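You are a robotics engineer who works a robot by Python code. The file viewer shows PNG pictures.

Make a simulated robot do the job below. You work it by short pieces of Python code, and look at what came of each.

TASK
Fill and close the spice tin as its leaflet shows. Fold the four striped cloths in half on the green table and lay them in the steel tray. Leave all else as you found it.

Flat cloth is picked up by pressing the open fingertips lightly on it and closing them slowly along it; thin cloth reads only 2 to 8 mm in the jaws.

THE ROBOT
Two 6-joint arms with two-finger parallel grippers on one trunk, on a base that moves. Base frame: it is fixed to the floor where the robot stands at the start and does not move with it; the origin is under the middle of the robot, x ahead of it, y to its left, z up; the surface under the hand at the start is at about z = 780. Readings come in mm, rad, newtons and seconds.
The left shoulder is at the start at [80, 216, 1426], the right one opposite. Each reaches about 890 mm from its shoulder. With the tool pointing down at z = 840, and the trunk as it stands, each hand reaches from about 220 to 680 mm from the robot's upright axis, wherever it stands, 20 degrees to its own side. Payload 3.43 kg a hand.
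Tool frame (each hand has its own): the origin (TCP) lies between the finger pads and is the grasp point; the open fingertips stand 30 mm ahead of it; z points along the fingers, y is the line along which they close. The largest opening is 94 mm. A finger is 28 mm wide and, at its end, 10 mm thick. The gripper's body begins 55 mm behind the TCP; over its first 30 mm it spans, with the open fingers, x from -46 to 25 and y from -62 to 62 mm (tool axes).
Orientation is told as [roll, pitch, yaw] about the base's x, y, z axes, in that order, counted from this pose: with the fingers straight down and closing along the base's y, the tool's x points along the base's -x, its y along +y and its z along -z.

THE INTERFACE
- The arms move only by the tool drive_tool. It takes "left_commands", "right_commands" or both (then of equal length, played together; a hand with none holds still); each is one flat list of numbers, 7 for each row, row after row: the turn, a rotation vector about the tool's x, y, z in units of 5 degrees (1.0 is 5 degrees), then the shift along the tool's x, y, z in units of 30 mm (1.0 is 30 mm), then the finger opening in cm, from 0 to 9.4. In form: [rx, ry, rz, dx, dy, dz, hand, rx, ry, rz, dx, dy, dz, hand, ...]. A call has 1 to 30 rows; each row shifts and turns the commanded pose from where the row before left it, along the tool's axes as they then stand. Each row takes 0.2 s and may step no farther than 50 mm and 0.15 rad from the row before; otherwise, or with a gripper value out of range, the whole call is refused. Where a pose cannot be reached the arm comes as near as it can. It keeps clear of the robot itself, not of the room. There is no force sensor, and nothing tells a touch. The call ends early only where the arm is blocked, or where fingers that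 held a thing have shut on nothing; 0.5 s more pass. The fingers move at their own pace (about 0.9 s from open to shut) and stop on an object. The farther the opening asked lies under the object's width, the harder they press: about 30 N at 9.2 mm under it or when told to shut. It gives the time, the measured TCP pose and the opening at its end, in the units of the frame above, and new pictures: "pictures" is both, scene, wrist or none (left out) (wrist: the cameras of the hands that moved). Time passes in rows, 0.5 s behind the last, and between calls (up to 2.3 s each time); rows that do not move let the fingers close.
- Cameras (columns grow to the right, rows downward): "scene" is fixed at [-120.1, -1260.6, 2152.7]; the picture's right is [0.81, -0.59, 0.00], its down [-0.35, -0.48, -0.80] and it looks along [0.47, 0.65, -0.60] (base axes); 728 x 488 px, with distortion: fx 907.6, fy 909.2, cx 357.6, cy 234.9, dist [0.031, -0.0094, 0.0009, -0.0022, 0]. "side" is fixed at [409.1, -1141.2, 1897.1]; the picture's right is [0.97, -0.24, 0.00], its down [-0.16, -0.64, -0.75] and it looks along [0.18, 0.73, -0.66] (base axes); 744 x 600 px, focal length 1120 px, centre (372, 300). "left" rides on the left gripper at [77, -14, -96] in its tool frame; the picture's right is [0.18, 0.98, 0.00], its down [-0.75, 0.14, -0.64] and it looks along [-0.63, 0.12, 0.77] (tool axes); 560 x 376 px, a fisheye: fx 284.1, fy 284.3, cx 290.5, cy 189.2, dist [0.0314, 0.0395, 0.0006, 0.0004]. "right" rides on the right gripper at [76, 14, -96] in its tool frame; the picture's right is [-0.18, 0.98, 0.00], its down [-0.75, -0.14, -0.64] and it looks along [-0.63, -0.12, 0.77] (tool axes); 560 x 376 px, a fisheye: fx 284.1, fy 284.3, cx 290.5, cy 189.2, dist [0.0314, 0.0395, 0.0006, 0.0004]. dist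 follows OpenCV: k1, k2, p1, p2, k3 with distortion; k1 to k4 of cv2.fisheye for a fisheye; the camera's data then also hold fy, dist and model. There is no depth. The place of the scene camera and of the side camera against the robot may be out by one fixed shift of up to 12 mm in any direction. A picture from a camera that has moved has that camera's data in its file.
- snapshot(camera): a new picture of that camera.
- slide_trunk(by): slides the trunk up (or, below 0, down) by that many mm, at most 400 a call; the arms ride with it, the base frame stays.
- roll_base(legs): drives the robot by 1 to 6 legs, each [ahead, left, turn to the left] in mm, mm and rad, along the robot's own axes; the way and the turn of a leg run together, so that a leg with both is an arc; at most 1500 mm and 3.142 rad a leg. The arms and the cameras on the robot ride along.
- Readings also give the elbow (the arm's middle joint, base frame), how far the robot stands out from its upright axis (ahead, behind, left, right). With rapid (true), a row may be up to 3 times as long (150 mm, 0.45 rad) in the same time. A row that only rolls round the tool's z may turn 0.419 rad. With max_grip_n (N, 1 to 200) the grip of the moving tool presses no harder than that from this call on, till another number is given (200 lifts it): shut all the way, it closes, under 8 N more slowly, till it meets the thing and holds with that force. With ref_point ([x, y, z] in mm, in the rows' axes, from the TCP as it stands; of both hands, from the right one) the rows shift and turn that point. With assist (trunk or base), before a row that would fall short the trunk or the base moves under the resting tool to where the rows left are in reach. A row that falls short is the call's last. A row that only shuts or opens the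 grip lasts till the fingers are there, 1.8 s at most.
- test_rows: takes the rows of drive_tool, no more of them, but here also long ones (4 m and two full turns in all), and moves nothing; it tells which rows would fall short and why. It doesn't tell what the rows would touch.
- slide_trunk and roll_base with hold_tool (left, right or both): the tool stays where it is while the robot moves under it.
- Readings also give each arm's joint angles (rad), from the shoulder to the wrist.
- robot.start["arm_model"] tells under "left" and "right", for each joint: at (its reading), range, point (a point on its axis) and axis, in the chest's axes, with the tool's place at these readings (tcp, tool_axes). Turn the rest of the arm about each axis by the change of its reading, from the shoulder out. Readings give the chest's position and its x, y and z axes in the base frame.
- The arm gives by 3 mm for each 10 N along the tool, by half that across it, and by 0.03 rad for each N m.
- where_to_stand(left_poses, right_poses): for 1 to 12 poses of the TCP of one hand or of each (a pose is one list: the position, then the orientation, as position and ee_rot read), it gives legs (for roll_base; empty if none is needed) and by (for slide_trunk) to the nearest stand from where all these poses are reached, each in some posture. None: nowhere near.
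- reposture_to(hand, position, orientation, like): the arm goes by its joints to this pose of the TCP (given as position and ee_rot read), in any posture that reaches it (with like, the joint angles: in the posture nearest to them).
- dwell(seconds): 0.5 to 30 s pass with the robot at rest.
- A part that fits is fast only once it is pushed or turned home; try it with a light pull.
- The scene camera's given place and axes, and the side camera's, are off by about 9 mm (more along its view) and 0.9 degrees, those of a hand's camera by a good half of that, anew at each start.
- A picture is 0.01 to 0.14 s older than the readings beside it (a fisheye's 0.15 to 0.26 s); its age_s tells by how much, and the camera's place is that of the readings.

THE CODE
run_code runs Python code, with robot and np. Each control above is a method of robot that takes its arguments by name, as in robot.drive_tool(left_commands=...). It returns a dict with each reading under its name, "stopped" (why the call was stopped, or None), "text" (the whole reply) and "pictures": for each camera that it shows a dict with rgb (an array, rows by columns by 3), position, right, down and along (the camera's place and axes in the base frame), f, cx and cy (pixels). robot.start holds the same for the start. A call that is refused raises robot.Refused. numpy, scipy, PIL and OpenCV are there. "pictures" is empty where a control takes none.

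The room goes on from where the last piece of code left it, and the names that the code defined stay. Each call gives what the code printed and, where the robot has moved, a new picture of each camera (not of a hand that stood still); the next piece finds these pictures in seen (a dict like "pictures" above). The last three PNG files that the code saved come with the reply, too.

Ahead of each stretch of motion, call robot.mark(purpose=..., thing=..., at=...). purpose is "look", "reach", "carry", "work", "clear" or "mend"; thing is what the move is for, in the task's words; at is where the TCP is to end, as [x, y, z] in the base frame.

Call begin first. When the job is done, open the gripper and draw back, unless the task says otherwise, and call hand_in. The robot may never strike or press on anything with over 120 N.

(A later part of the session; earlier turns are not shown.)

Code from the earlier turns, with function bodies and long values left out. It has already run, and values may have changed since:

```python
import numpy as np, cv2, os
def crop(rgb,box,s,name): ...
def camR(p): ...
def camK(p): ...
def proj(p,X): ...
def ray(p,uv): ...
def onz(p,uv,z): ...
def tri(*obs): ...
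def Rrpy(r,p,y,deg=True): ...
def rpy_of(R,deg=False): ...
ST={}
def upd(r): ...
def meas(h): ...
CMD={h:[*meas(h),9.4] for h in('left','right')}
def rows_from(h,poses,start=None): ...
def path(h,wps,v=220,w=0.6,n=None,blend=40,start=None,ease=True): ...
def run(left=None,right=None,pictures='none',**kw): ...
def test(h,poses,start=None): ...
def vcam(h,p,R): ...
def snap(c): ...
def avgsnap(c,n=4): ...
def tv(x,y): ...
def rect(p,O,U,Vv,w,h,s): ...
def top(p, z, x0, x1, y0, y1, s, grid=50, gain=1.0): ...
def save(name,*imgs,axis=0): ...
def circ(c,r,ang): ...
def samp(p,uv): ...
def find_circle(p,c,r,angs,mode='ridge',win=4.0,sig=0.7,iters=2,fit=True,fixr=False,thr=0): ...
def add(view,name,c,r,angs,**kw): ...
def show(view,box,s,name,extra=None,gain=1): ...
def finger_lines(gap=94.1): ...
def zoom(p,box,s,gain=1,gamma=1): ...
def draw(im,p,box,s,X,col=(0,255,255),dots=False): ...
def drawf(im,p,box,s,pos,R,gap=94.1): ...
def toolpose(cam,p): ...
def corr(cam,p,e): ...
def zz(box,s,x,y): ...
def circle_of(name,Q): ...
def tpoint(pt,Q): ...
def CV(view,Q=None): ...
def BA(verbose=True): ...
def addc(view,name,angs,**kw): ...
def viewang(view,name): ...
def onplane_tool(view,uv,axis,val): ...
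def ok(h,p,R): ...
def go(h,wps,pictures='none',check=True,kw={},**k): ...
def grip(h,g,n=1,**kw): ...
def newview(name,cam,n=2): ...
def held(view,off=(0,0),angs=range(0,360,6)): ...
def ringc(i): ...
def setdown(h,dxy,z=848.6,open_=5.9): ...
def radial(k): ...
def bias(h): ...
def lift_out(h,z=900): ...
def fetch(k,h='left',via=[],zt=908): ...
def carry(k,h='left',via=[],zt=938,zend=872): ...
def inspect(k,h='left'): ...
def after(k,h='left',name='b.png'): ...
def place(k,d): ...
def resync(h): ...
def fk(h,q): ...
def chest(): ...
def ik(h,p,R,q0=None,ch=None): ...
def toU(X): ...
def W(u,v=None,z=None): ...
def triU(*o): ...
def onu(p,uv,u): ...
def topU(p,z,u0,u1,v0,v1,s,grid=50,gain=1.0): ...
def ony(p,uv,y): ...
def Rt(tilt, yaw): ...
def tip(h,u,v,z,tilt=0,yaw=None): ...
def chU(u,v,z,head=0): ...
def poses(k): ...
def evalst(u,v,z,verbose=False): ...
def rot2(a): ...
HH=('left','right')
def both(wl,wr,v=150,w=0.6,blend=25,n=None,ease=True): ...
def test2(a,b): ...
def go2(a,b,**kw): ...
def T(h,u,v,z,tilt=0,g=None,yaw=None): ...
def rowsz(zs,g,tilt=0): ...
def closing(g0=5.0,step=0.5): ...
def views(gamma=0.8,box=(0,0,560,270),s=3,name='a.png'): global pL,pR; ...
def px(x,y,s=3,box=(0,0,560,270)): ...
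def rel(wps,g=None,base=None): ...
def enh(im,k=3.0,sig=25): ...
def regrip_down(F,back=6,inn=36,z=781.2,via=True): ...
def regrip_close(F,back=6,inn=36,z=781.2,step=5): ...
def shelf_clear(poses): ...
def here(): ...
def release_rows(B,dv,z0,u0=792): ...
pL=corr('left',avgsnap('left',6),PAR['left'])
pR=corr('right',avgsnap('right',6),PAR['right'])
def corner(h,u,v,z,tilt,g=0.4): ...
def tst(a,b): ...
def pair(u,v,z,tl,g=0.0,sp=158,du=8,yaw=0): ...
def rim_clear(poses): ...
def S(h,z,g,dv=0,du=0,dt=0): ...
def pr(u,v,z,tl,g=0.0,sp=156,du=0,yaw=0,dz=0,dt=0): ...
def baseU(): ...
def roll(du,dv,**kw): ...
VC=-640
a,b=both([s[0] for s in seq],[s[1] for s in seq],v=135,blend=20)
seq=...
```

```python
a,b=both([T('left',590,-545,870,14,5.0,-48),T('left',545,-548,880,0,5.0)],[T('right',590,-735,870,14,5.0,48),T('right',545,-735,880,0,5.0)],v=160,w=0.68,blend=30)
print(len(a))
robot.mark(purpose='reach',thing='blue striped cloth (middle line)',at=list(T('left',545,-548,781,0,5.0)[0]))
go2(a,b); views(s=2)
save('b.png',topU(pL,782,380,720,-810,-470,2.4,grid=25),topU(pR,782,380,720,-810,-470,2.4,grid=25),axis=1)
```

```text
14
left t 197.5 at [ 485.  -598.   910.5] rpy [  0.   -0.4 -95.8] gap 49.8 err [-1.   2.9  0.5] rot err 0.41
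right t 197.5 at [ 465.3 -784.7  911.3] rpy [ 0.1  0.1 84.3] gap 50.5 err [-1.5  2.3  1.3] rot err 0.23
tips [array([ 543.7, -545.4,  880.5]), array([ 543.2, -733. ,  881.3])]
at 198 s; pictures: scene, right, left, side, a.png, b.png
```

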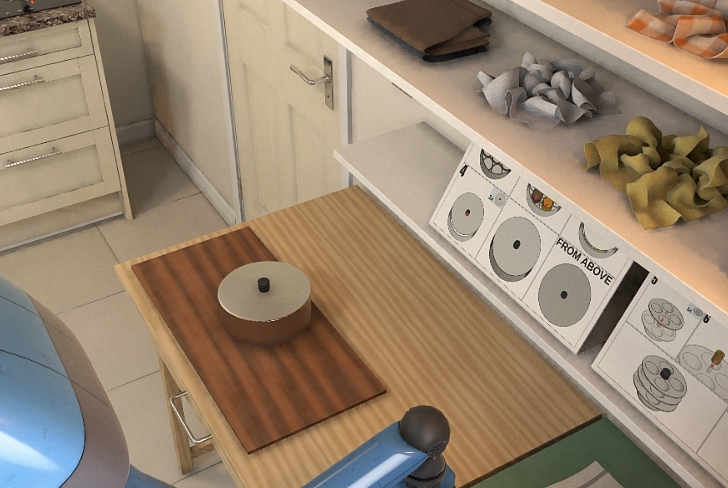

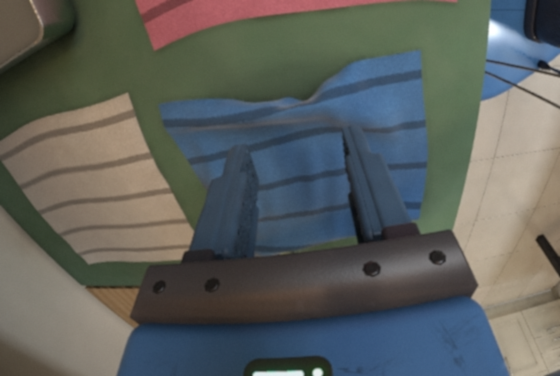

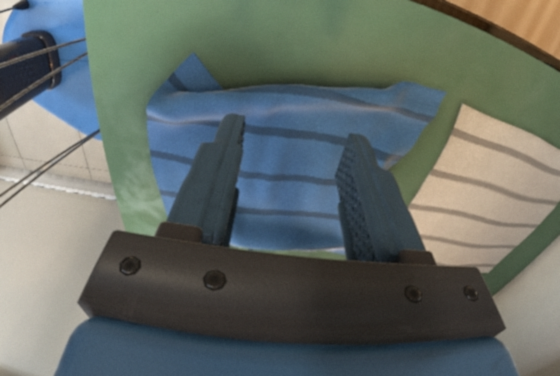

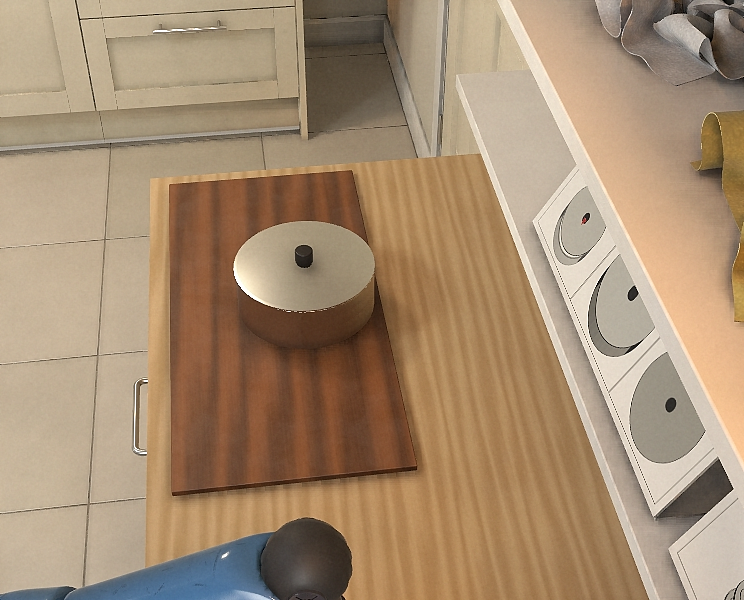

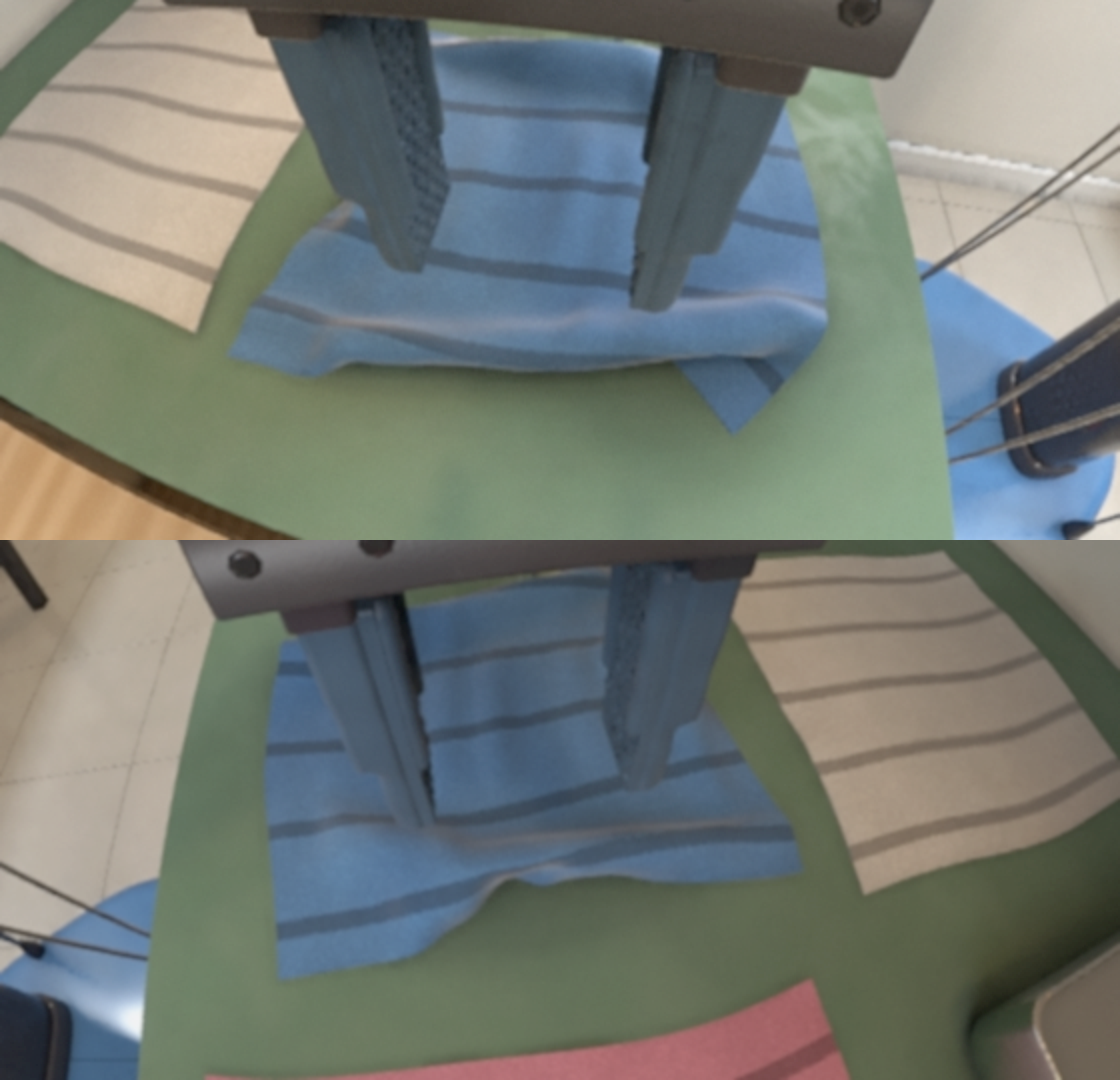

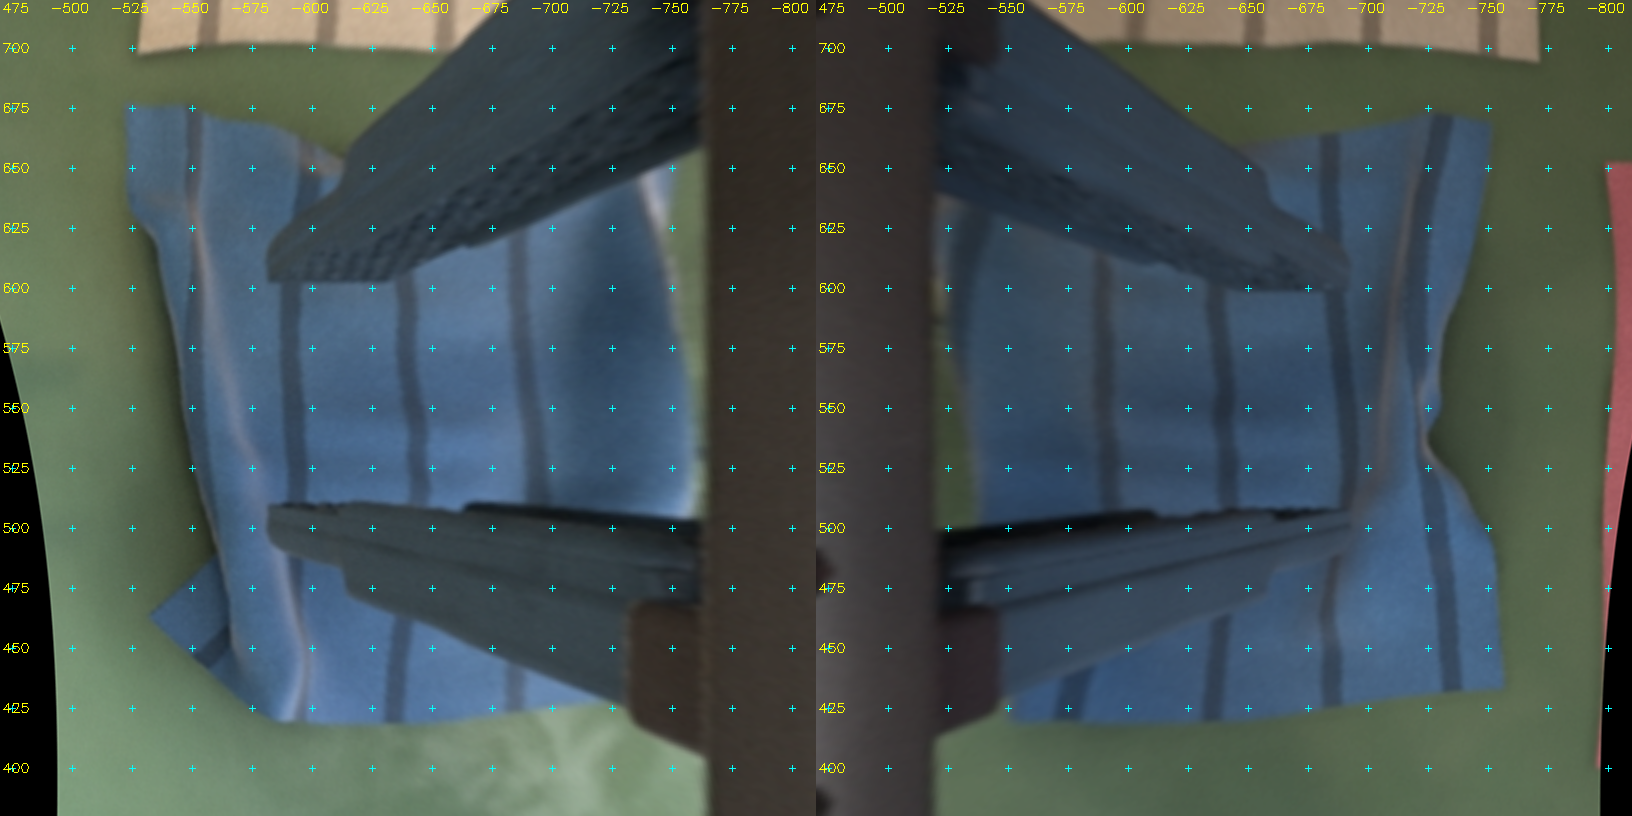

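```python
def emu(seq,du,dv):
    out=[[],[]]
    for s in seq:
        for i in (0,1):
            p,R,g=s[i]; out[i].append((p-W(du,dv,0),R,g))
    return tst(*out)
def pu(u,v,z,tl,g=0.0,sp=190,du=0,dz=0): return pr(u,v,z,tl,g,sp,du,None,dz)
for du in (100,120,142):
    seq=[pu(650,-637,830,0,sp=203),pu(650,-637,780,0,sp=203),pu(655,-637,880,15,sp=220),pu(668,-637,1015,36,sp=222),pu(660,-637,985,33,sp=222),pu(560,-637,885,17,sp=222),pu(500,-637,830,9,sp=222),pu(455,-637,787,3,sp=222),pu(470,-637,840,3,sp=222),pu(540,-637,870,3),pu(540,-637,780,0),pu(600,-637,880,10),pu(683,-637,928,18),pu(608,-637,842,21),pu(553,-637,790,22)]
    print(du,emu(seq,du,0)[:300])
save('b.png',topU(pL,782,590,710,-620,-500,6,grid=10),topU(pR,782,590,710,-780,-660,6,grid=10),axis=1)
```

```text
100 left hand would fall short: row 10 (row 10: joint 5 at its end (1 is at the shoulder); short by 49.0 mm and 0.0 rad; another posture of the arm reaches the last pose; with assist the robot looks for a place from which the rows are in reach)
120 left hand would fall short: row 10 (row 10: joint 5 at its end (1 is at the shoulder); short by 58.0 mm and 0.0 rad; another posture of the arm reaches the last pose; with assist the robot looks for a place from which the rows are in reach)
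right hand would fall short: row 10 (row 10: joint 5 at its
142 left hand would fall short: row 10 (row 10: joint 5 at its end (1 is at the shoulder); short by 59.0 mm and 0.0 rad; another posture of the arm reaches the last pose; with assist the robot looks for a place from which the rows are in reach)
right hand would fall short: row 10 (row 10: joint 5 at its
at 198 s; pictures: scene, side, b.png
```

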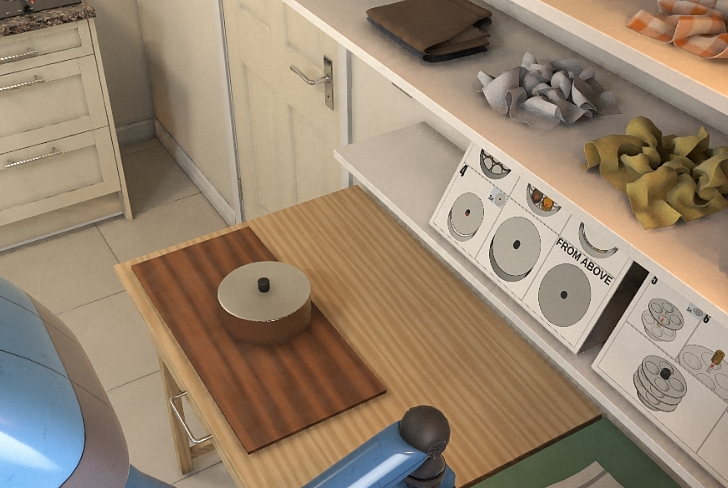

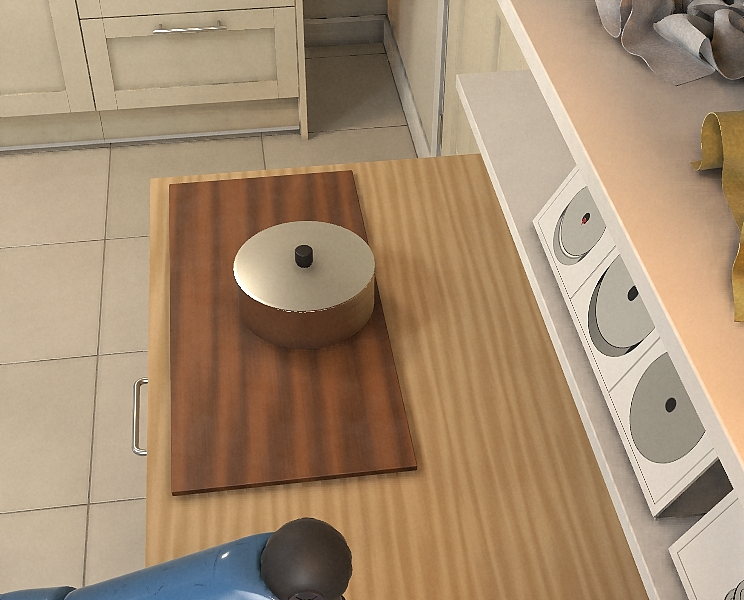

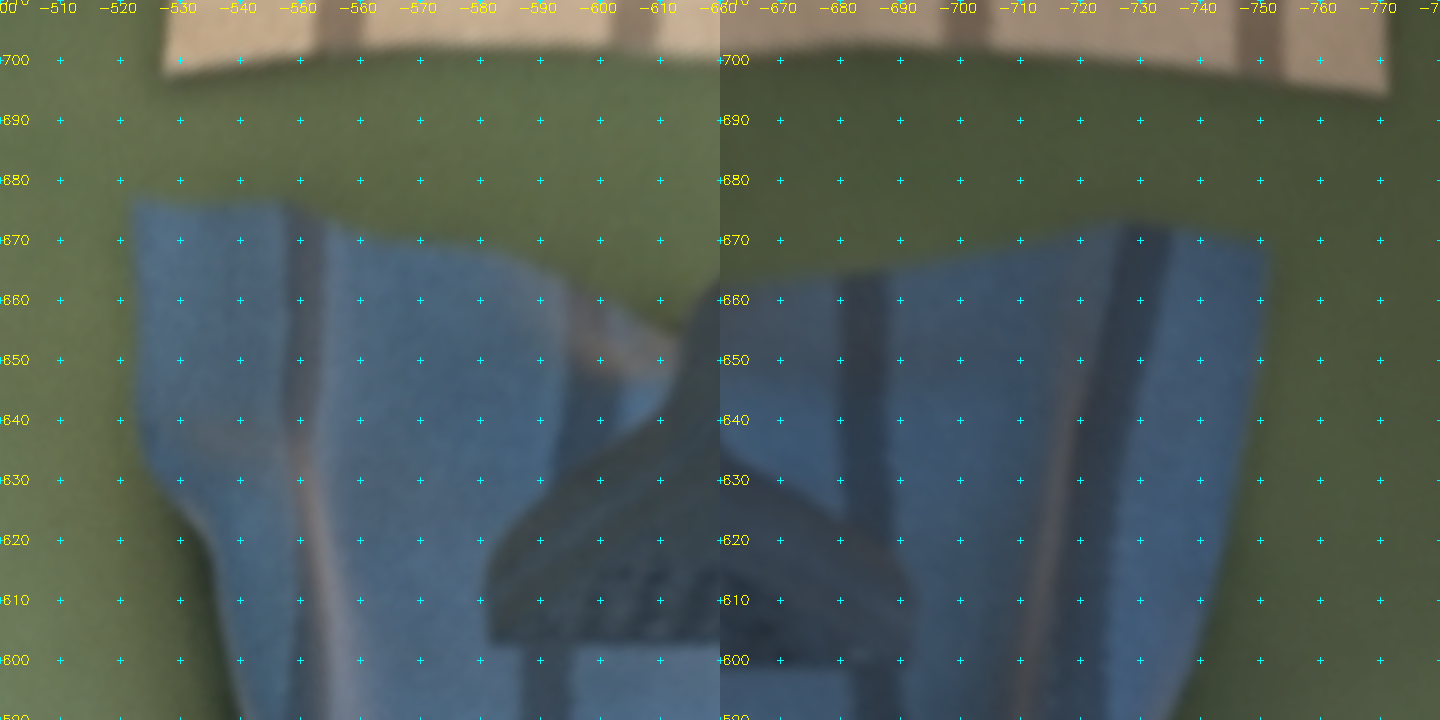

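```python
seq=[pu(650,-637,780,0,sp=203),pu(655,-637,880,15,sp=220),pu(668,-637,1015,36,sp=222),pu(660,-637,985,33,sp=222),pu(560,-637,885,17,sp=222),pu(500,-637,830,9,sp=222),pu(455,-637,787,3,sp=222),pu(470,-637,820,4,sp=222),pu(540,-637,845,7),pu(540,-637,780,0)]
t=emu(seq,135,0); print(t[:300])
def tipU(h): p,R=meas(h); return toU(p+30*R[:,2])
def cmdU(h): return toU(CMD[h][0]+30*CMD[h][1][:,2])
def biasU(h): return tipU(h)-cmdU(h)
if t.startswith('every'):
    robot.mark(purpose='mend',thing='blue striped cloth (far corners, to lay it flat)',at=list(T('left',652,-536,781,0,3.4)[0]))
    roll(135,0)
    a,b=both([T('left',655,-537,815,0,3.4),T('left',652,-537,790,0,3.4)],[T('right',651,-739,815,0,3.4),T('right',648,-739,790,0,3.4)],v=130,blend=15)
    go2(a,b); views(s=2); print([biasU(h).round(1) for h in HH])
    save('b.png',topU(pL,782,590,710,-620,-500,6,grid=10),topU(pR,782,590,710,-780,-660,6,grid=10),axis=1)
```

```text
every row is in reach
stopped None base (array([  91.7, -720.8]), np.float64(-0.37)) t 199.6 tips [array([ 678.1, -546.6,  881.4]), array([ 677. , -734.3,  881.8])] [49.8, 50.5] [15.6, -721.9, 1325.9]
left t 201.3 at [ 594.1 -601.3  819.7] rpy [  0.2   0.  -95.8] gap 34.0 err [ 0.5 -0.3 -0.3] rot err 0.19
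right t 201.3 at [ 569.6 -801.7  819. ] rpy [ 0.3  0.2 84. ] gap 34.3 err [ 0.7 -0.2 -1. ] rot err 0.39
tips [array([ 652.7, -537.3,  789.7]), array([ 648.6, -739.2,  789. ])]
[array([ 0.7, -0.3, -0.3]), array([ 0.6, -0.2, -1. ])]
at 201 s; pictures: scene, right, left, side, a.png, b.png
```

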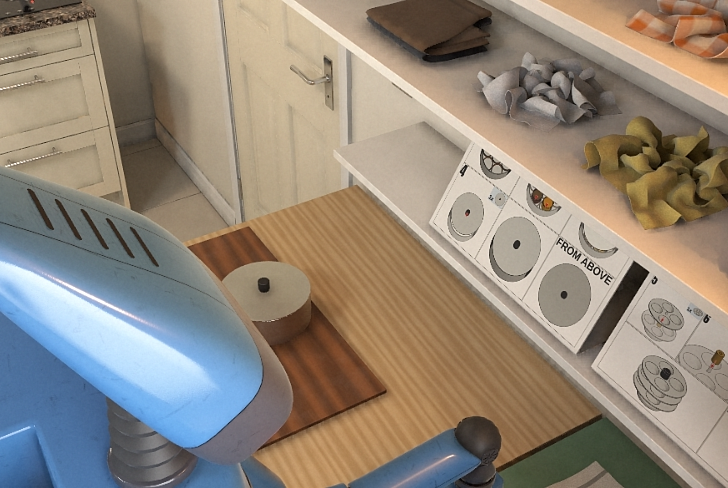

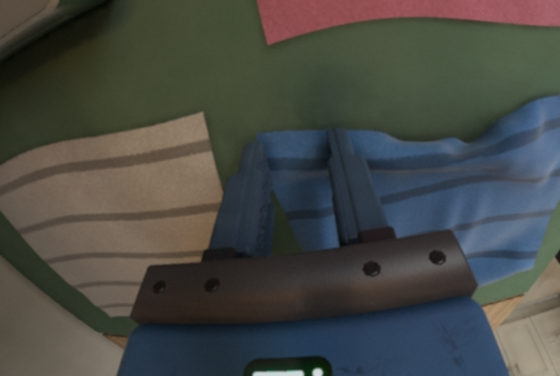

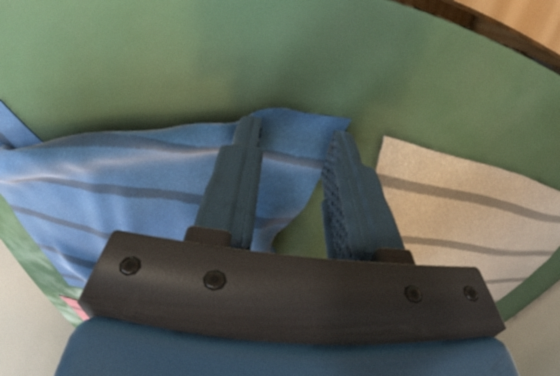

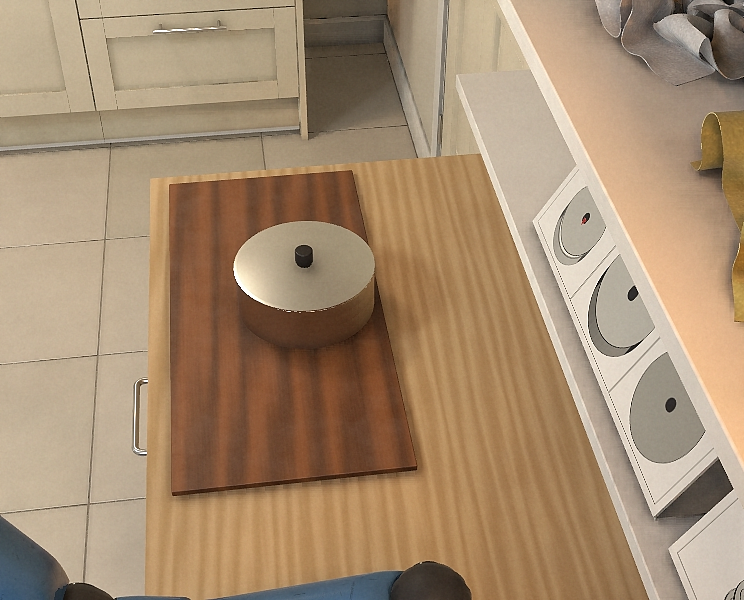

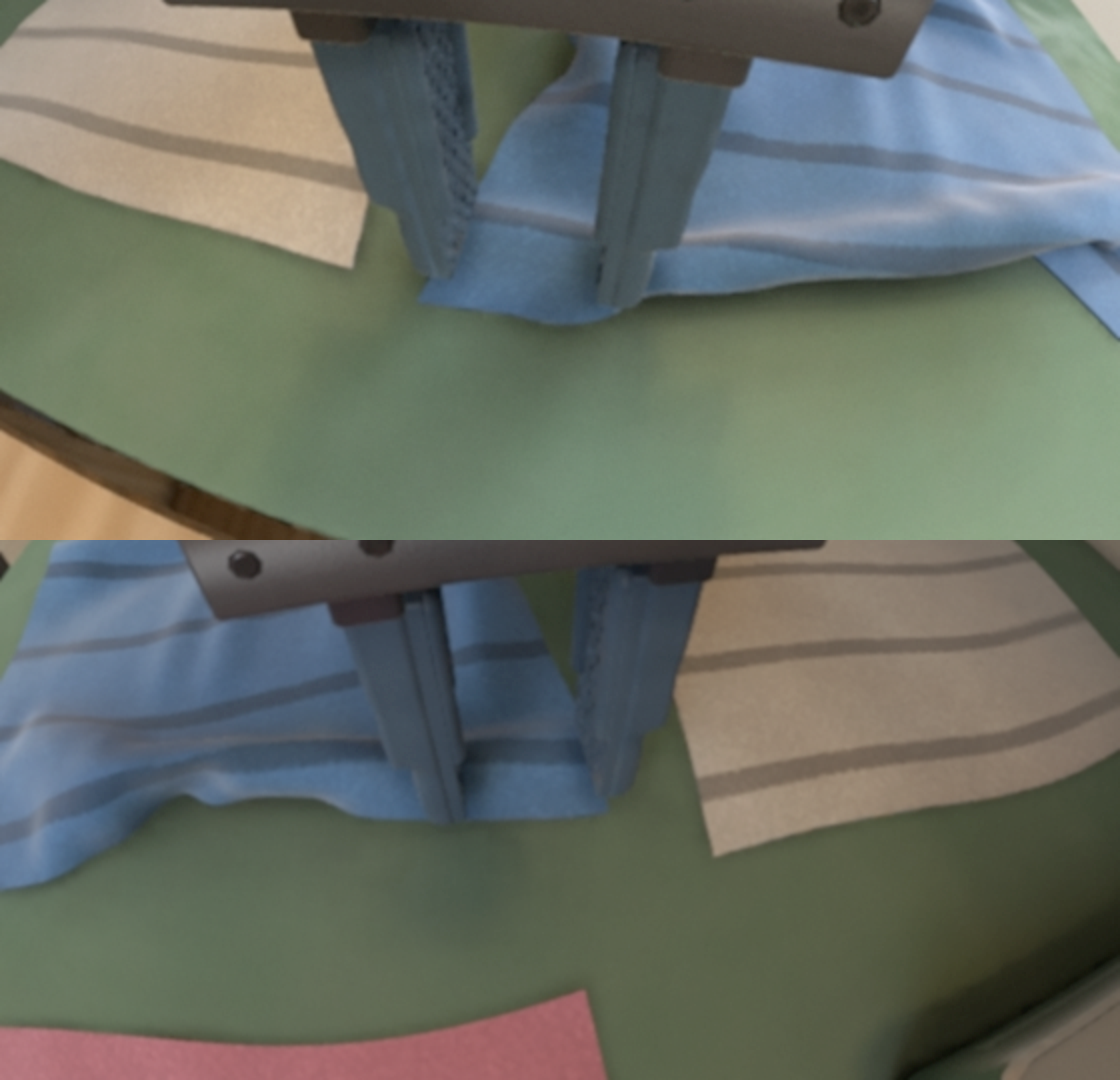

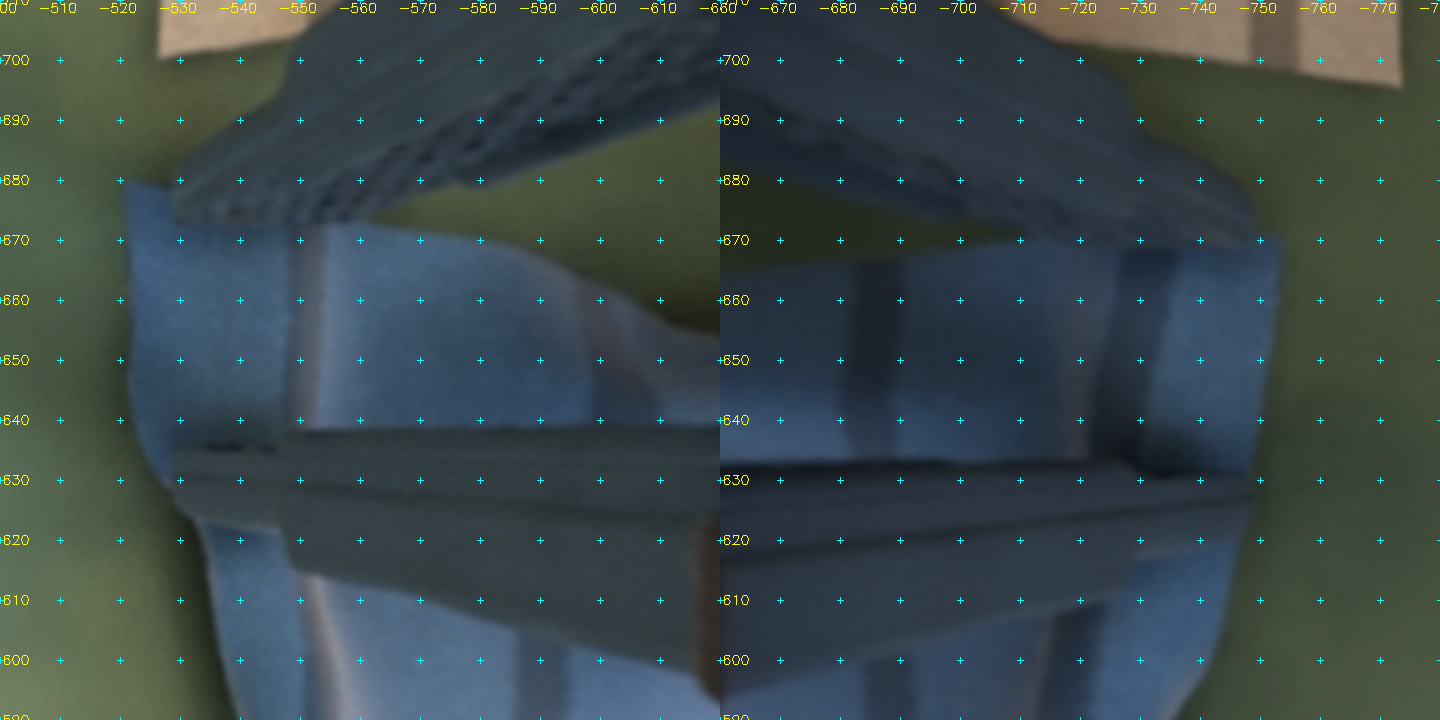

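```python
def pinch(P,g0,zc=781.5,press=1.3,n=8,dU=(0,0)):
    out=[]
    for i,h in enumerate(HH):
        bz=biasU(h)[2]; z=zc-press-bz; u,v=P[h]
        r=[T(h,u,v,z+4,0,g0),T(h,u,v,z+0.6,0,g0),T(h,u,v,z,0,g0)]
        for j,k in enumerate(np.linspace(0,1,n+1)[1:]): r.append(T(h,u+dU[i]*k,v,z+0.1*(j%2==0),0,float(g0*(1-k))))
        r+=[T(h,u+dU[i],v,z+0.1,0,0.0),T(h,u+dU[i],v,z+0.2,0,0.0)]
        out.append(r)
    return go2(*out)
pinch(dict(left=(652,-537),right=(648,-739)),3.4,n=7)
gaps=[ST[h+'_finger_gap'] for h in HH]
if min(gaps)>1.2:
    seq=[pu(650,-638,810,3,sp=208,du=-4),pu(654,-638,885,16,sp=219,du=-2),pu(662,-638,960,28,sp=222),pu(668,-638,1022,37,sp=222)]
    a,b=both([s[0] for s in seq],[s[1] for s in seq],v=130,blend=25); print(len(a),shelf_clear(a+b))
    go2(a,b)
views(s=2)
```

```text
left t 207.4 at [ 594.8 -600.8  811.7] rpy [  0.1  -0.1 -96. ] gap 0.0 err [1.2 0.2 1. ] rot err 0.19
right t 207.4 at [ 569.1 -801.4  811.7] rpy [-0.1 -0.  84. ] gap 2.3 err [0.2 0.1 0.3] rot err 0.17
tips [array([ 653.3, -536.8,  781.7]), array([ 648.3, -738.9,  781.7])]
at 207 s; pictures: scene, right, left, side, a.png
```

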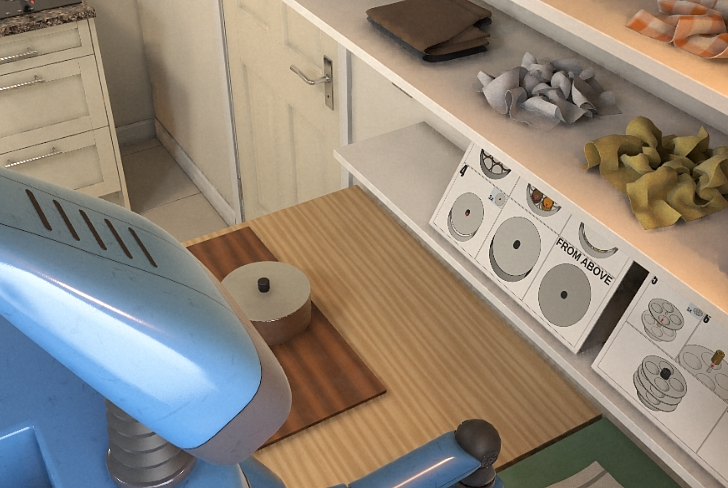

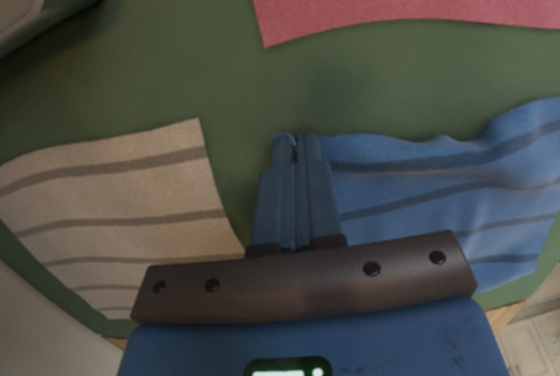

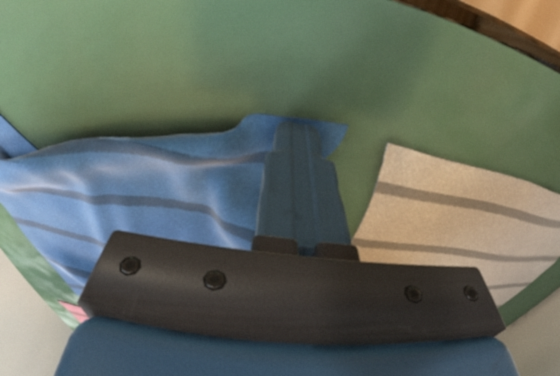

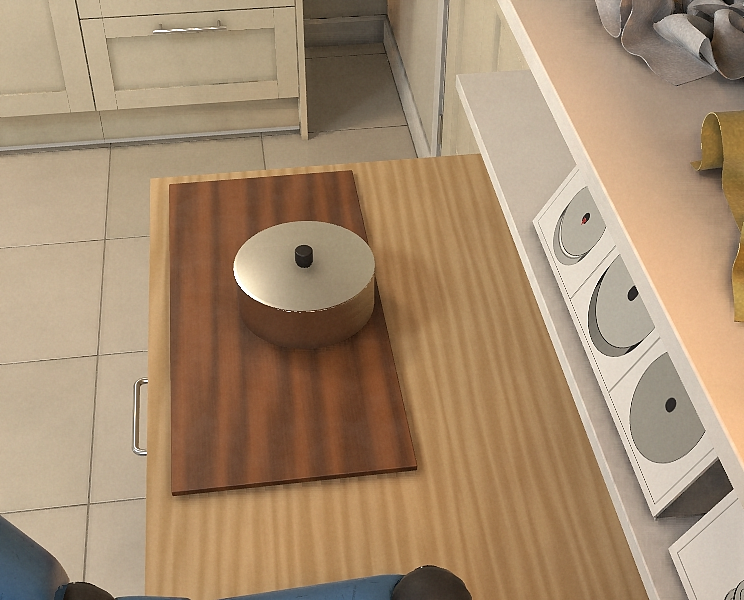

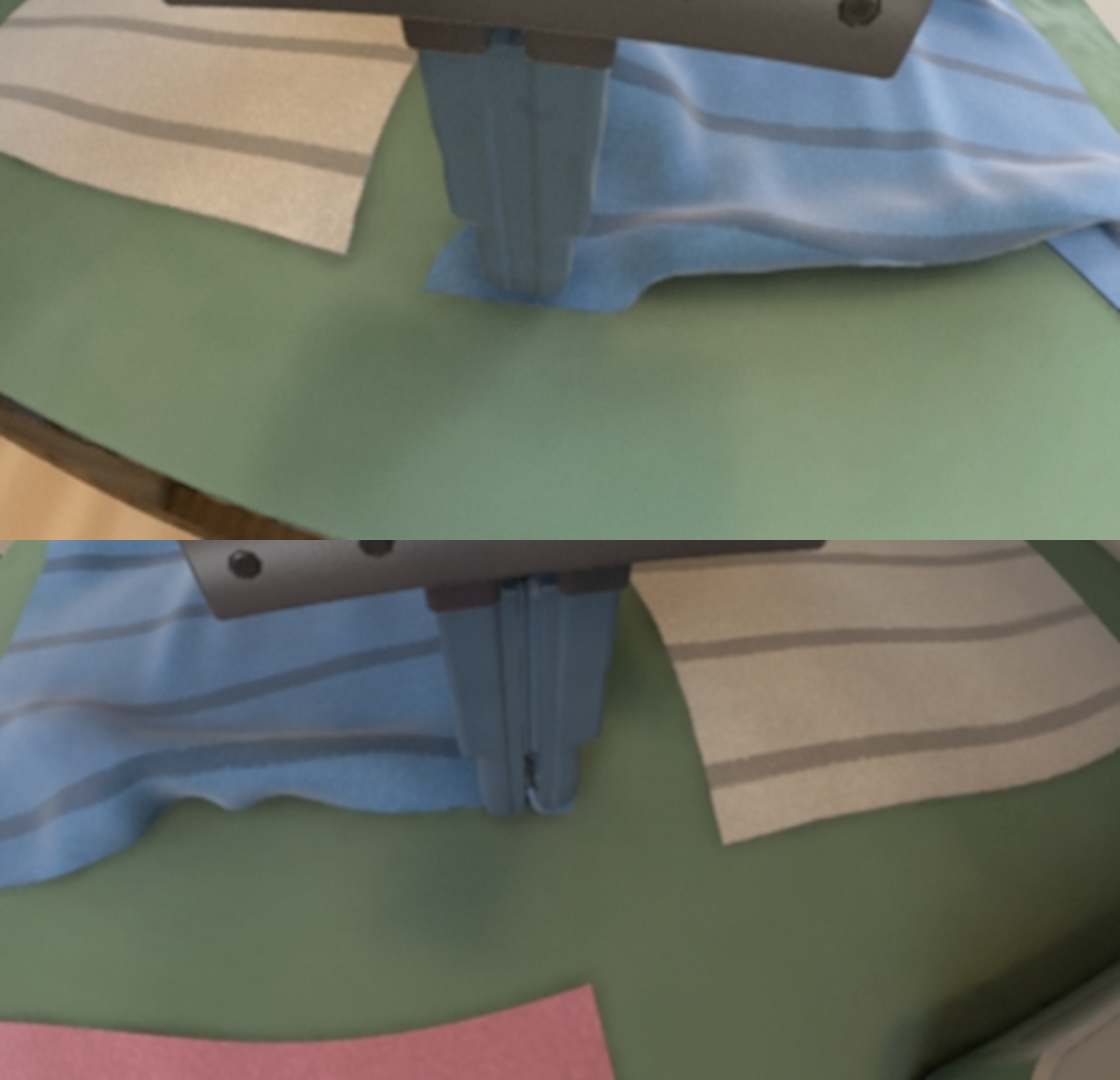

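```python
robot.mark(purpose='mend',thing='blue striped cloth (left far corner missed)',at=list(T('left',650,-540,781,0,4.3)[0]))
u,v=650,-540
r=[T('left',u+1,v+2,785,0,1.2),T('left',u,v,788,0,3.0),T('left',u,v,789,0,4.4),T('left',u,v,788,0,4.4),T('left',u,v,785,0,4.4),T('left',u,v,781,0,4.4),T('left',u,v,779.2,0,4.4)]
for j,k in enumerate(np.linspace(0,1,9)[1:]): r.append(T('left',u+0.5*(j+1),v,779.2,0,float(4.4*(1-k))))
r+=[T('left',u+4,v,779.7,0,0.0),T('left',u+4,v,780.3,0,0.0)]
run(left=r); views(s=2)
```

```text
left t 218.0 at [ 594.9 -604.5  811.7] rpy [ -0.3   0.2 -95.9] gap 6.6 err [-0.3 -0.3  1.4] rot err 0.37
at 218 s; pictures: scene, left, side, a.png
```

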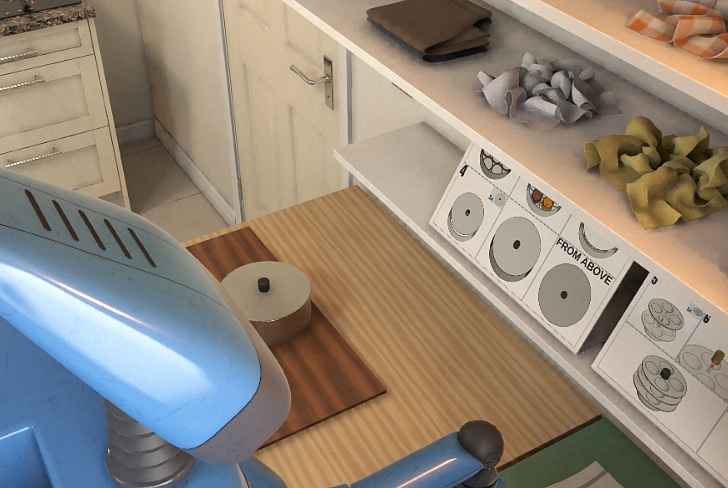

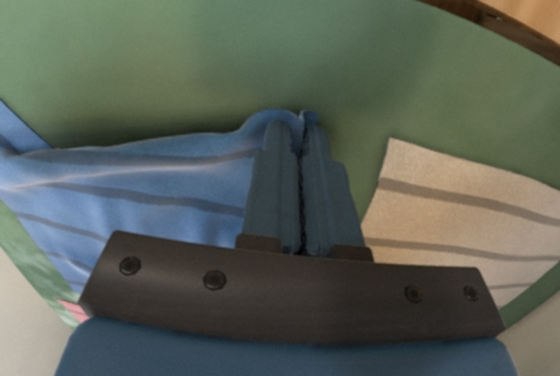

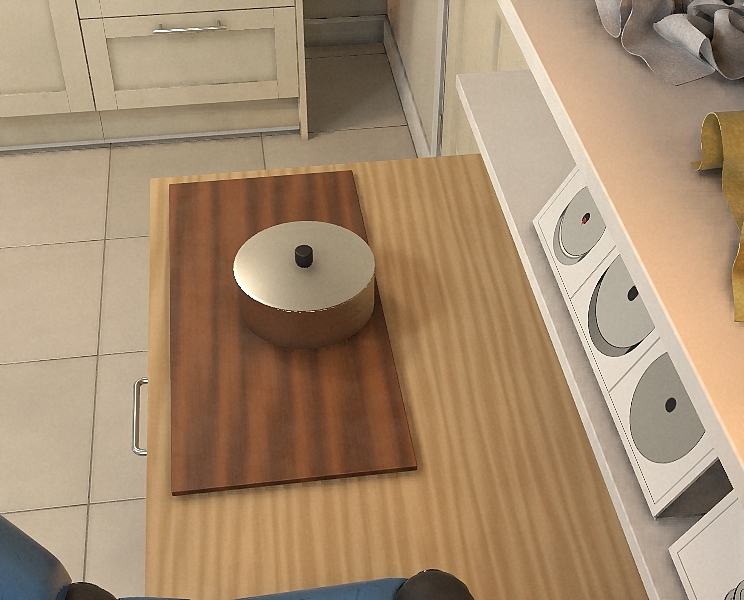

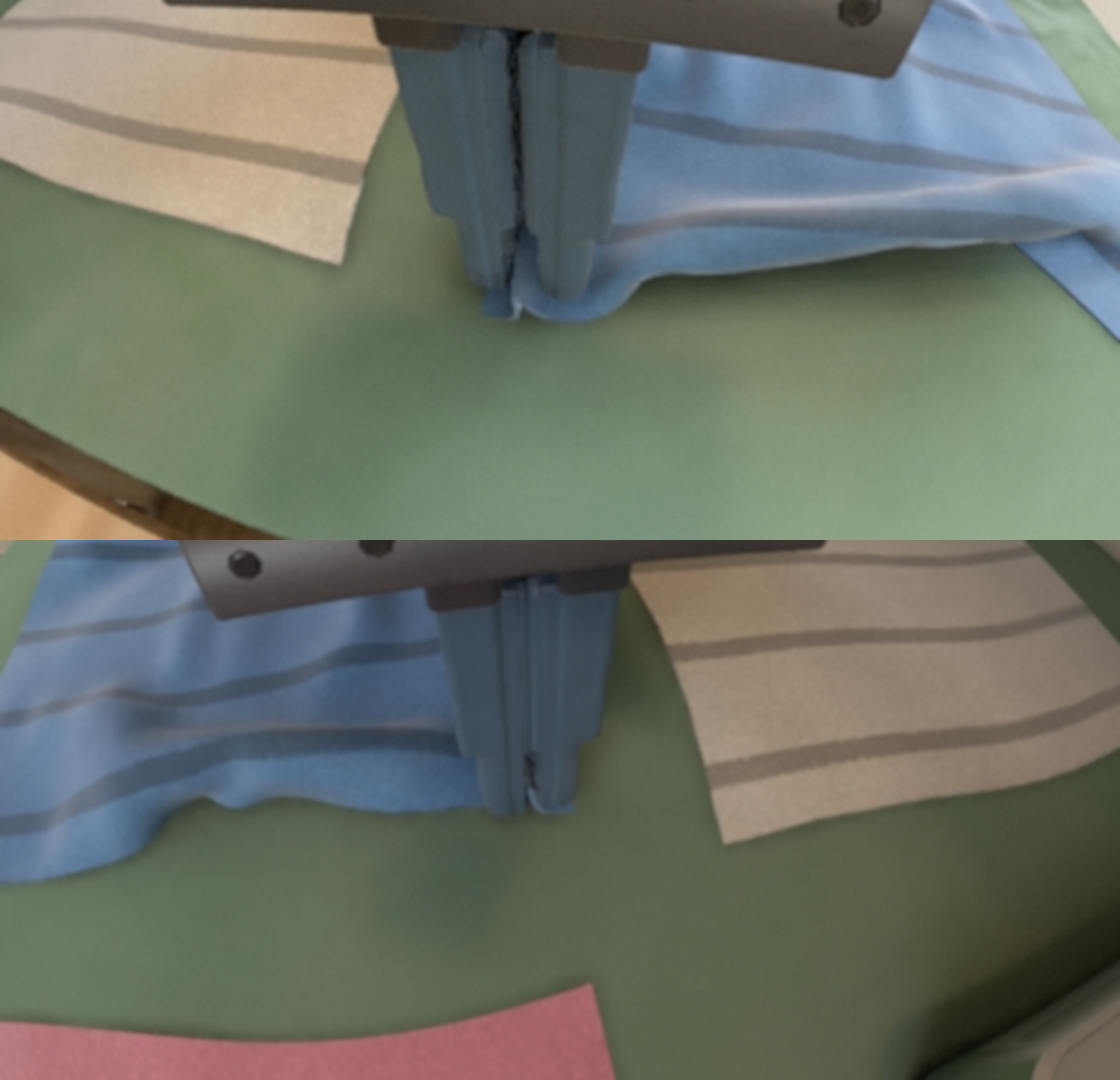

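```python
robot.mark(purpose='mend',thing='blue striped cloth (hang it straight and lay it flat)',at=list(T('left',455,-533,787,3,0)[0]))
seq=[pu(651,-639.5,810,3,sp=203,du=-4),pu(654,-639.5,885,16,sp=211,du=-2),pu(662,-639.5,960,28,sp=214),pu(668,-639.5,1025,37,sp=214)]
a,b=both([s[0] for s in seq],[s[1] for s in seq],v=130,blend=25); print(len(a),shelf_clear(a+b))
go2(a,b); views(s=2)
```

```text
11 (118, 555)
left t 220.7 at [ 592.4 -597.2 1048.8] rpy [ 37.   -0.1 -96. ] gap 2.3 err [ 0.4 -0.9 -0.2] rot err 0.19
right t 220.7 at [ 571.3 -808.3 1048.7] rpy [-36.8  -0.1  84.5] gap 2.3 err [ 1.2  0.9 -0.3] rot err 0.46
tips [array([ 668.5, -533.5, 1024.8]), array([ 669.1, -745.3, 1024.7])]
at 221 s; pictures: scene, right, left, side, a.png
```

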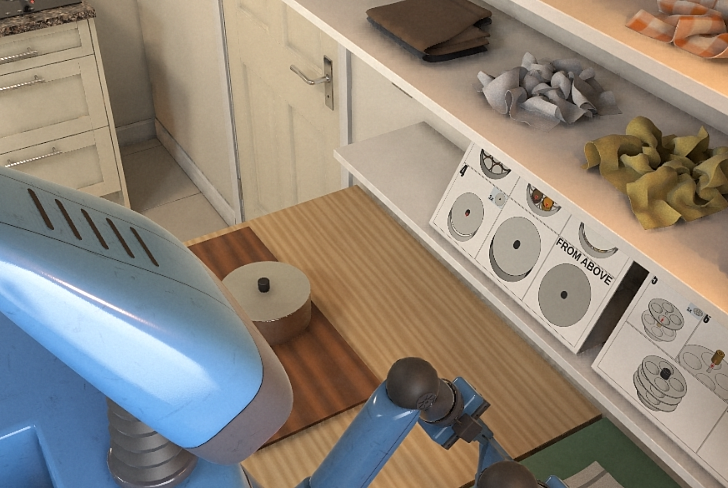

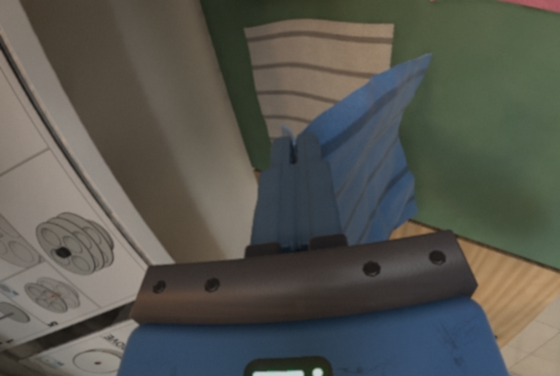

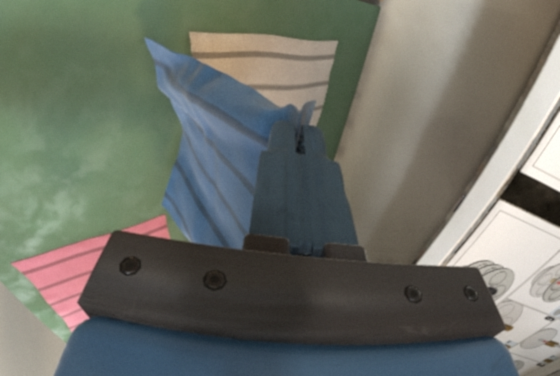

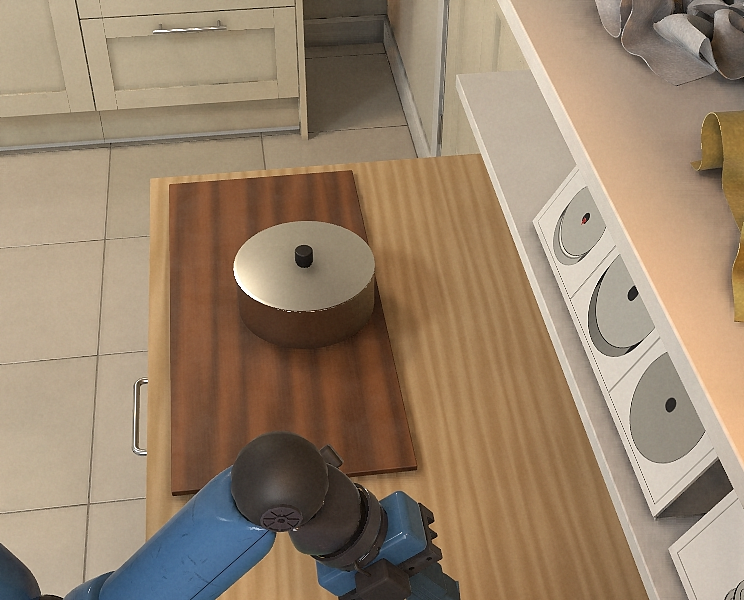

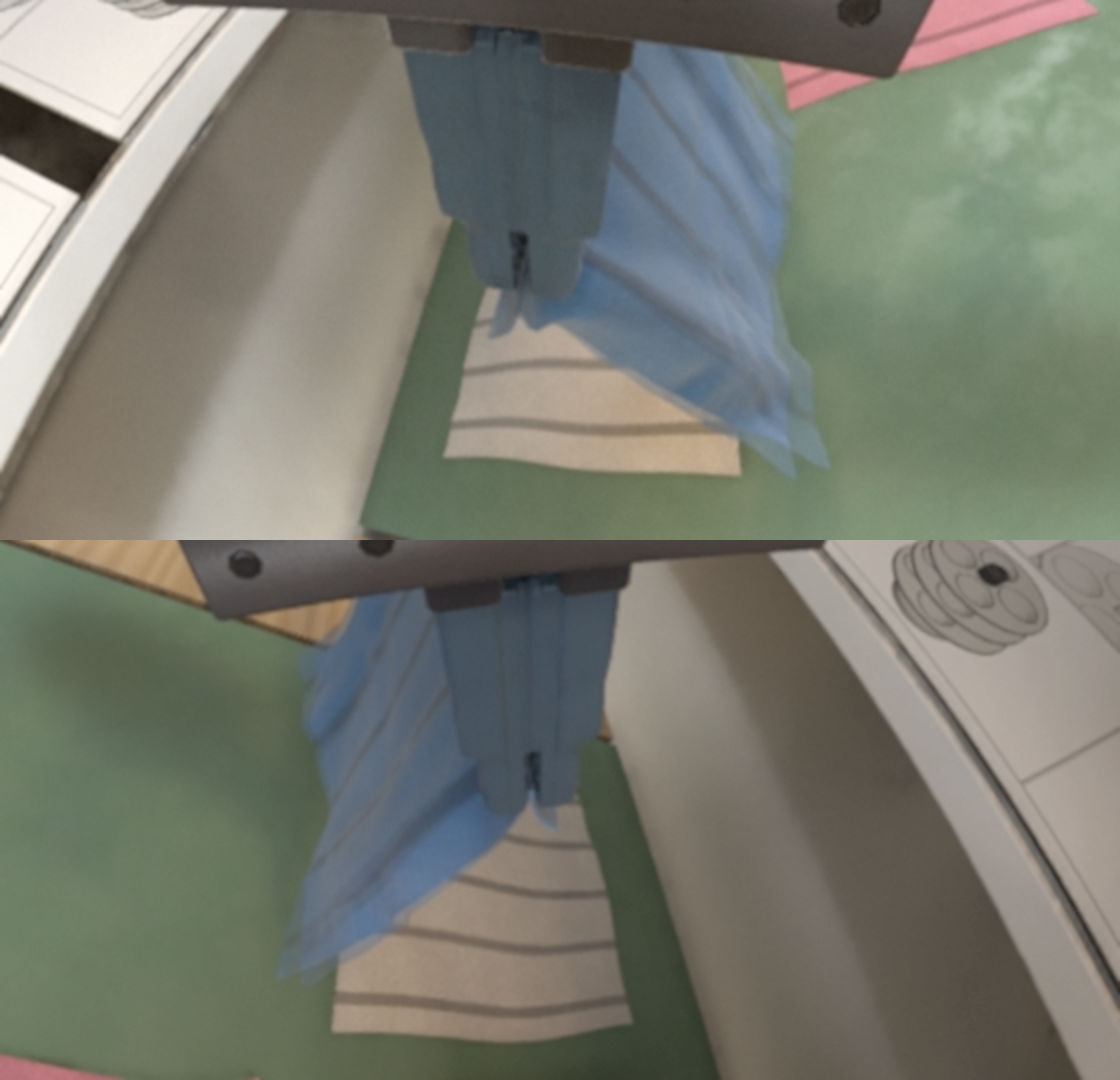

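```python
V0=-639.5
seq=[pu(676,V0,1000,35,sp=214),pu(658,V0,974,32,sp=214),pu(560,V0,885,17,sp=214),pu(500,V0,832,9,sp=214),pu(456,V0,793,3,sp=214),pu(444,V0,787,2,sp=214)]
a,b=both([s[0] for s in seq],[s[1] for s in seq],v=125,blend=20)
for s in [pu(442,V0,787,2,1.4,sp=214),pu(440,V0,789,2,2.6,sp=214),pu(438,V0,793,2,3.6,sp=214),pu(438,V0,802,2,4.2,sp=214),pu(444,V0,816,3,4.6,sp=212),pu(462,V0,830,4,5,sp=208),pu(488,V0,840,6,5,sp=202),pu(514,V0,845,7,5,sp=198),pu(528,V0,845,7,5,sp=196)]:
    a.append(s[0]); b.append(s[1])
print(len(a))
go2(a,b); views(s=2)
save('b.png',topU(pL,782,380,720,-810,-470,2.4,grid=25),topU(pR,782,380,720,-810,-470,2.4,grid=25),axis=1)
```

```text
24
left t 230.0 at [ 466.6 -591.8  873.9] rpy [  7.   -0.1 -96.1] gap 50.2 err [ 0.5  0.6 -0.9] rot err 0.24
right t 230.0 at [ 447.  -787.3  874.1] rpy [-7.1  0.1 84.3] gap 49.8 err [ 1.   0.  -0.7] rot err 0.22
tips [array([ 528.4, -541. ,  844.1]), array([ 529. , -737.4,  844.3])]
at 230 s; pictures: scene, right, left, side, a.png, b.png
```

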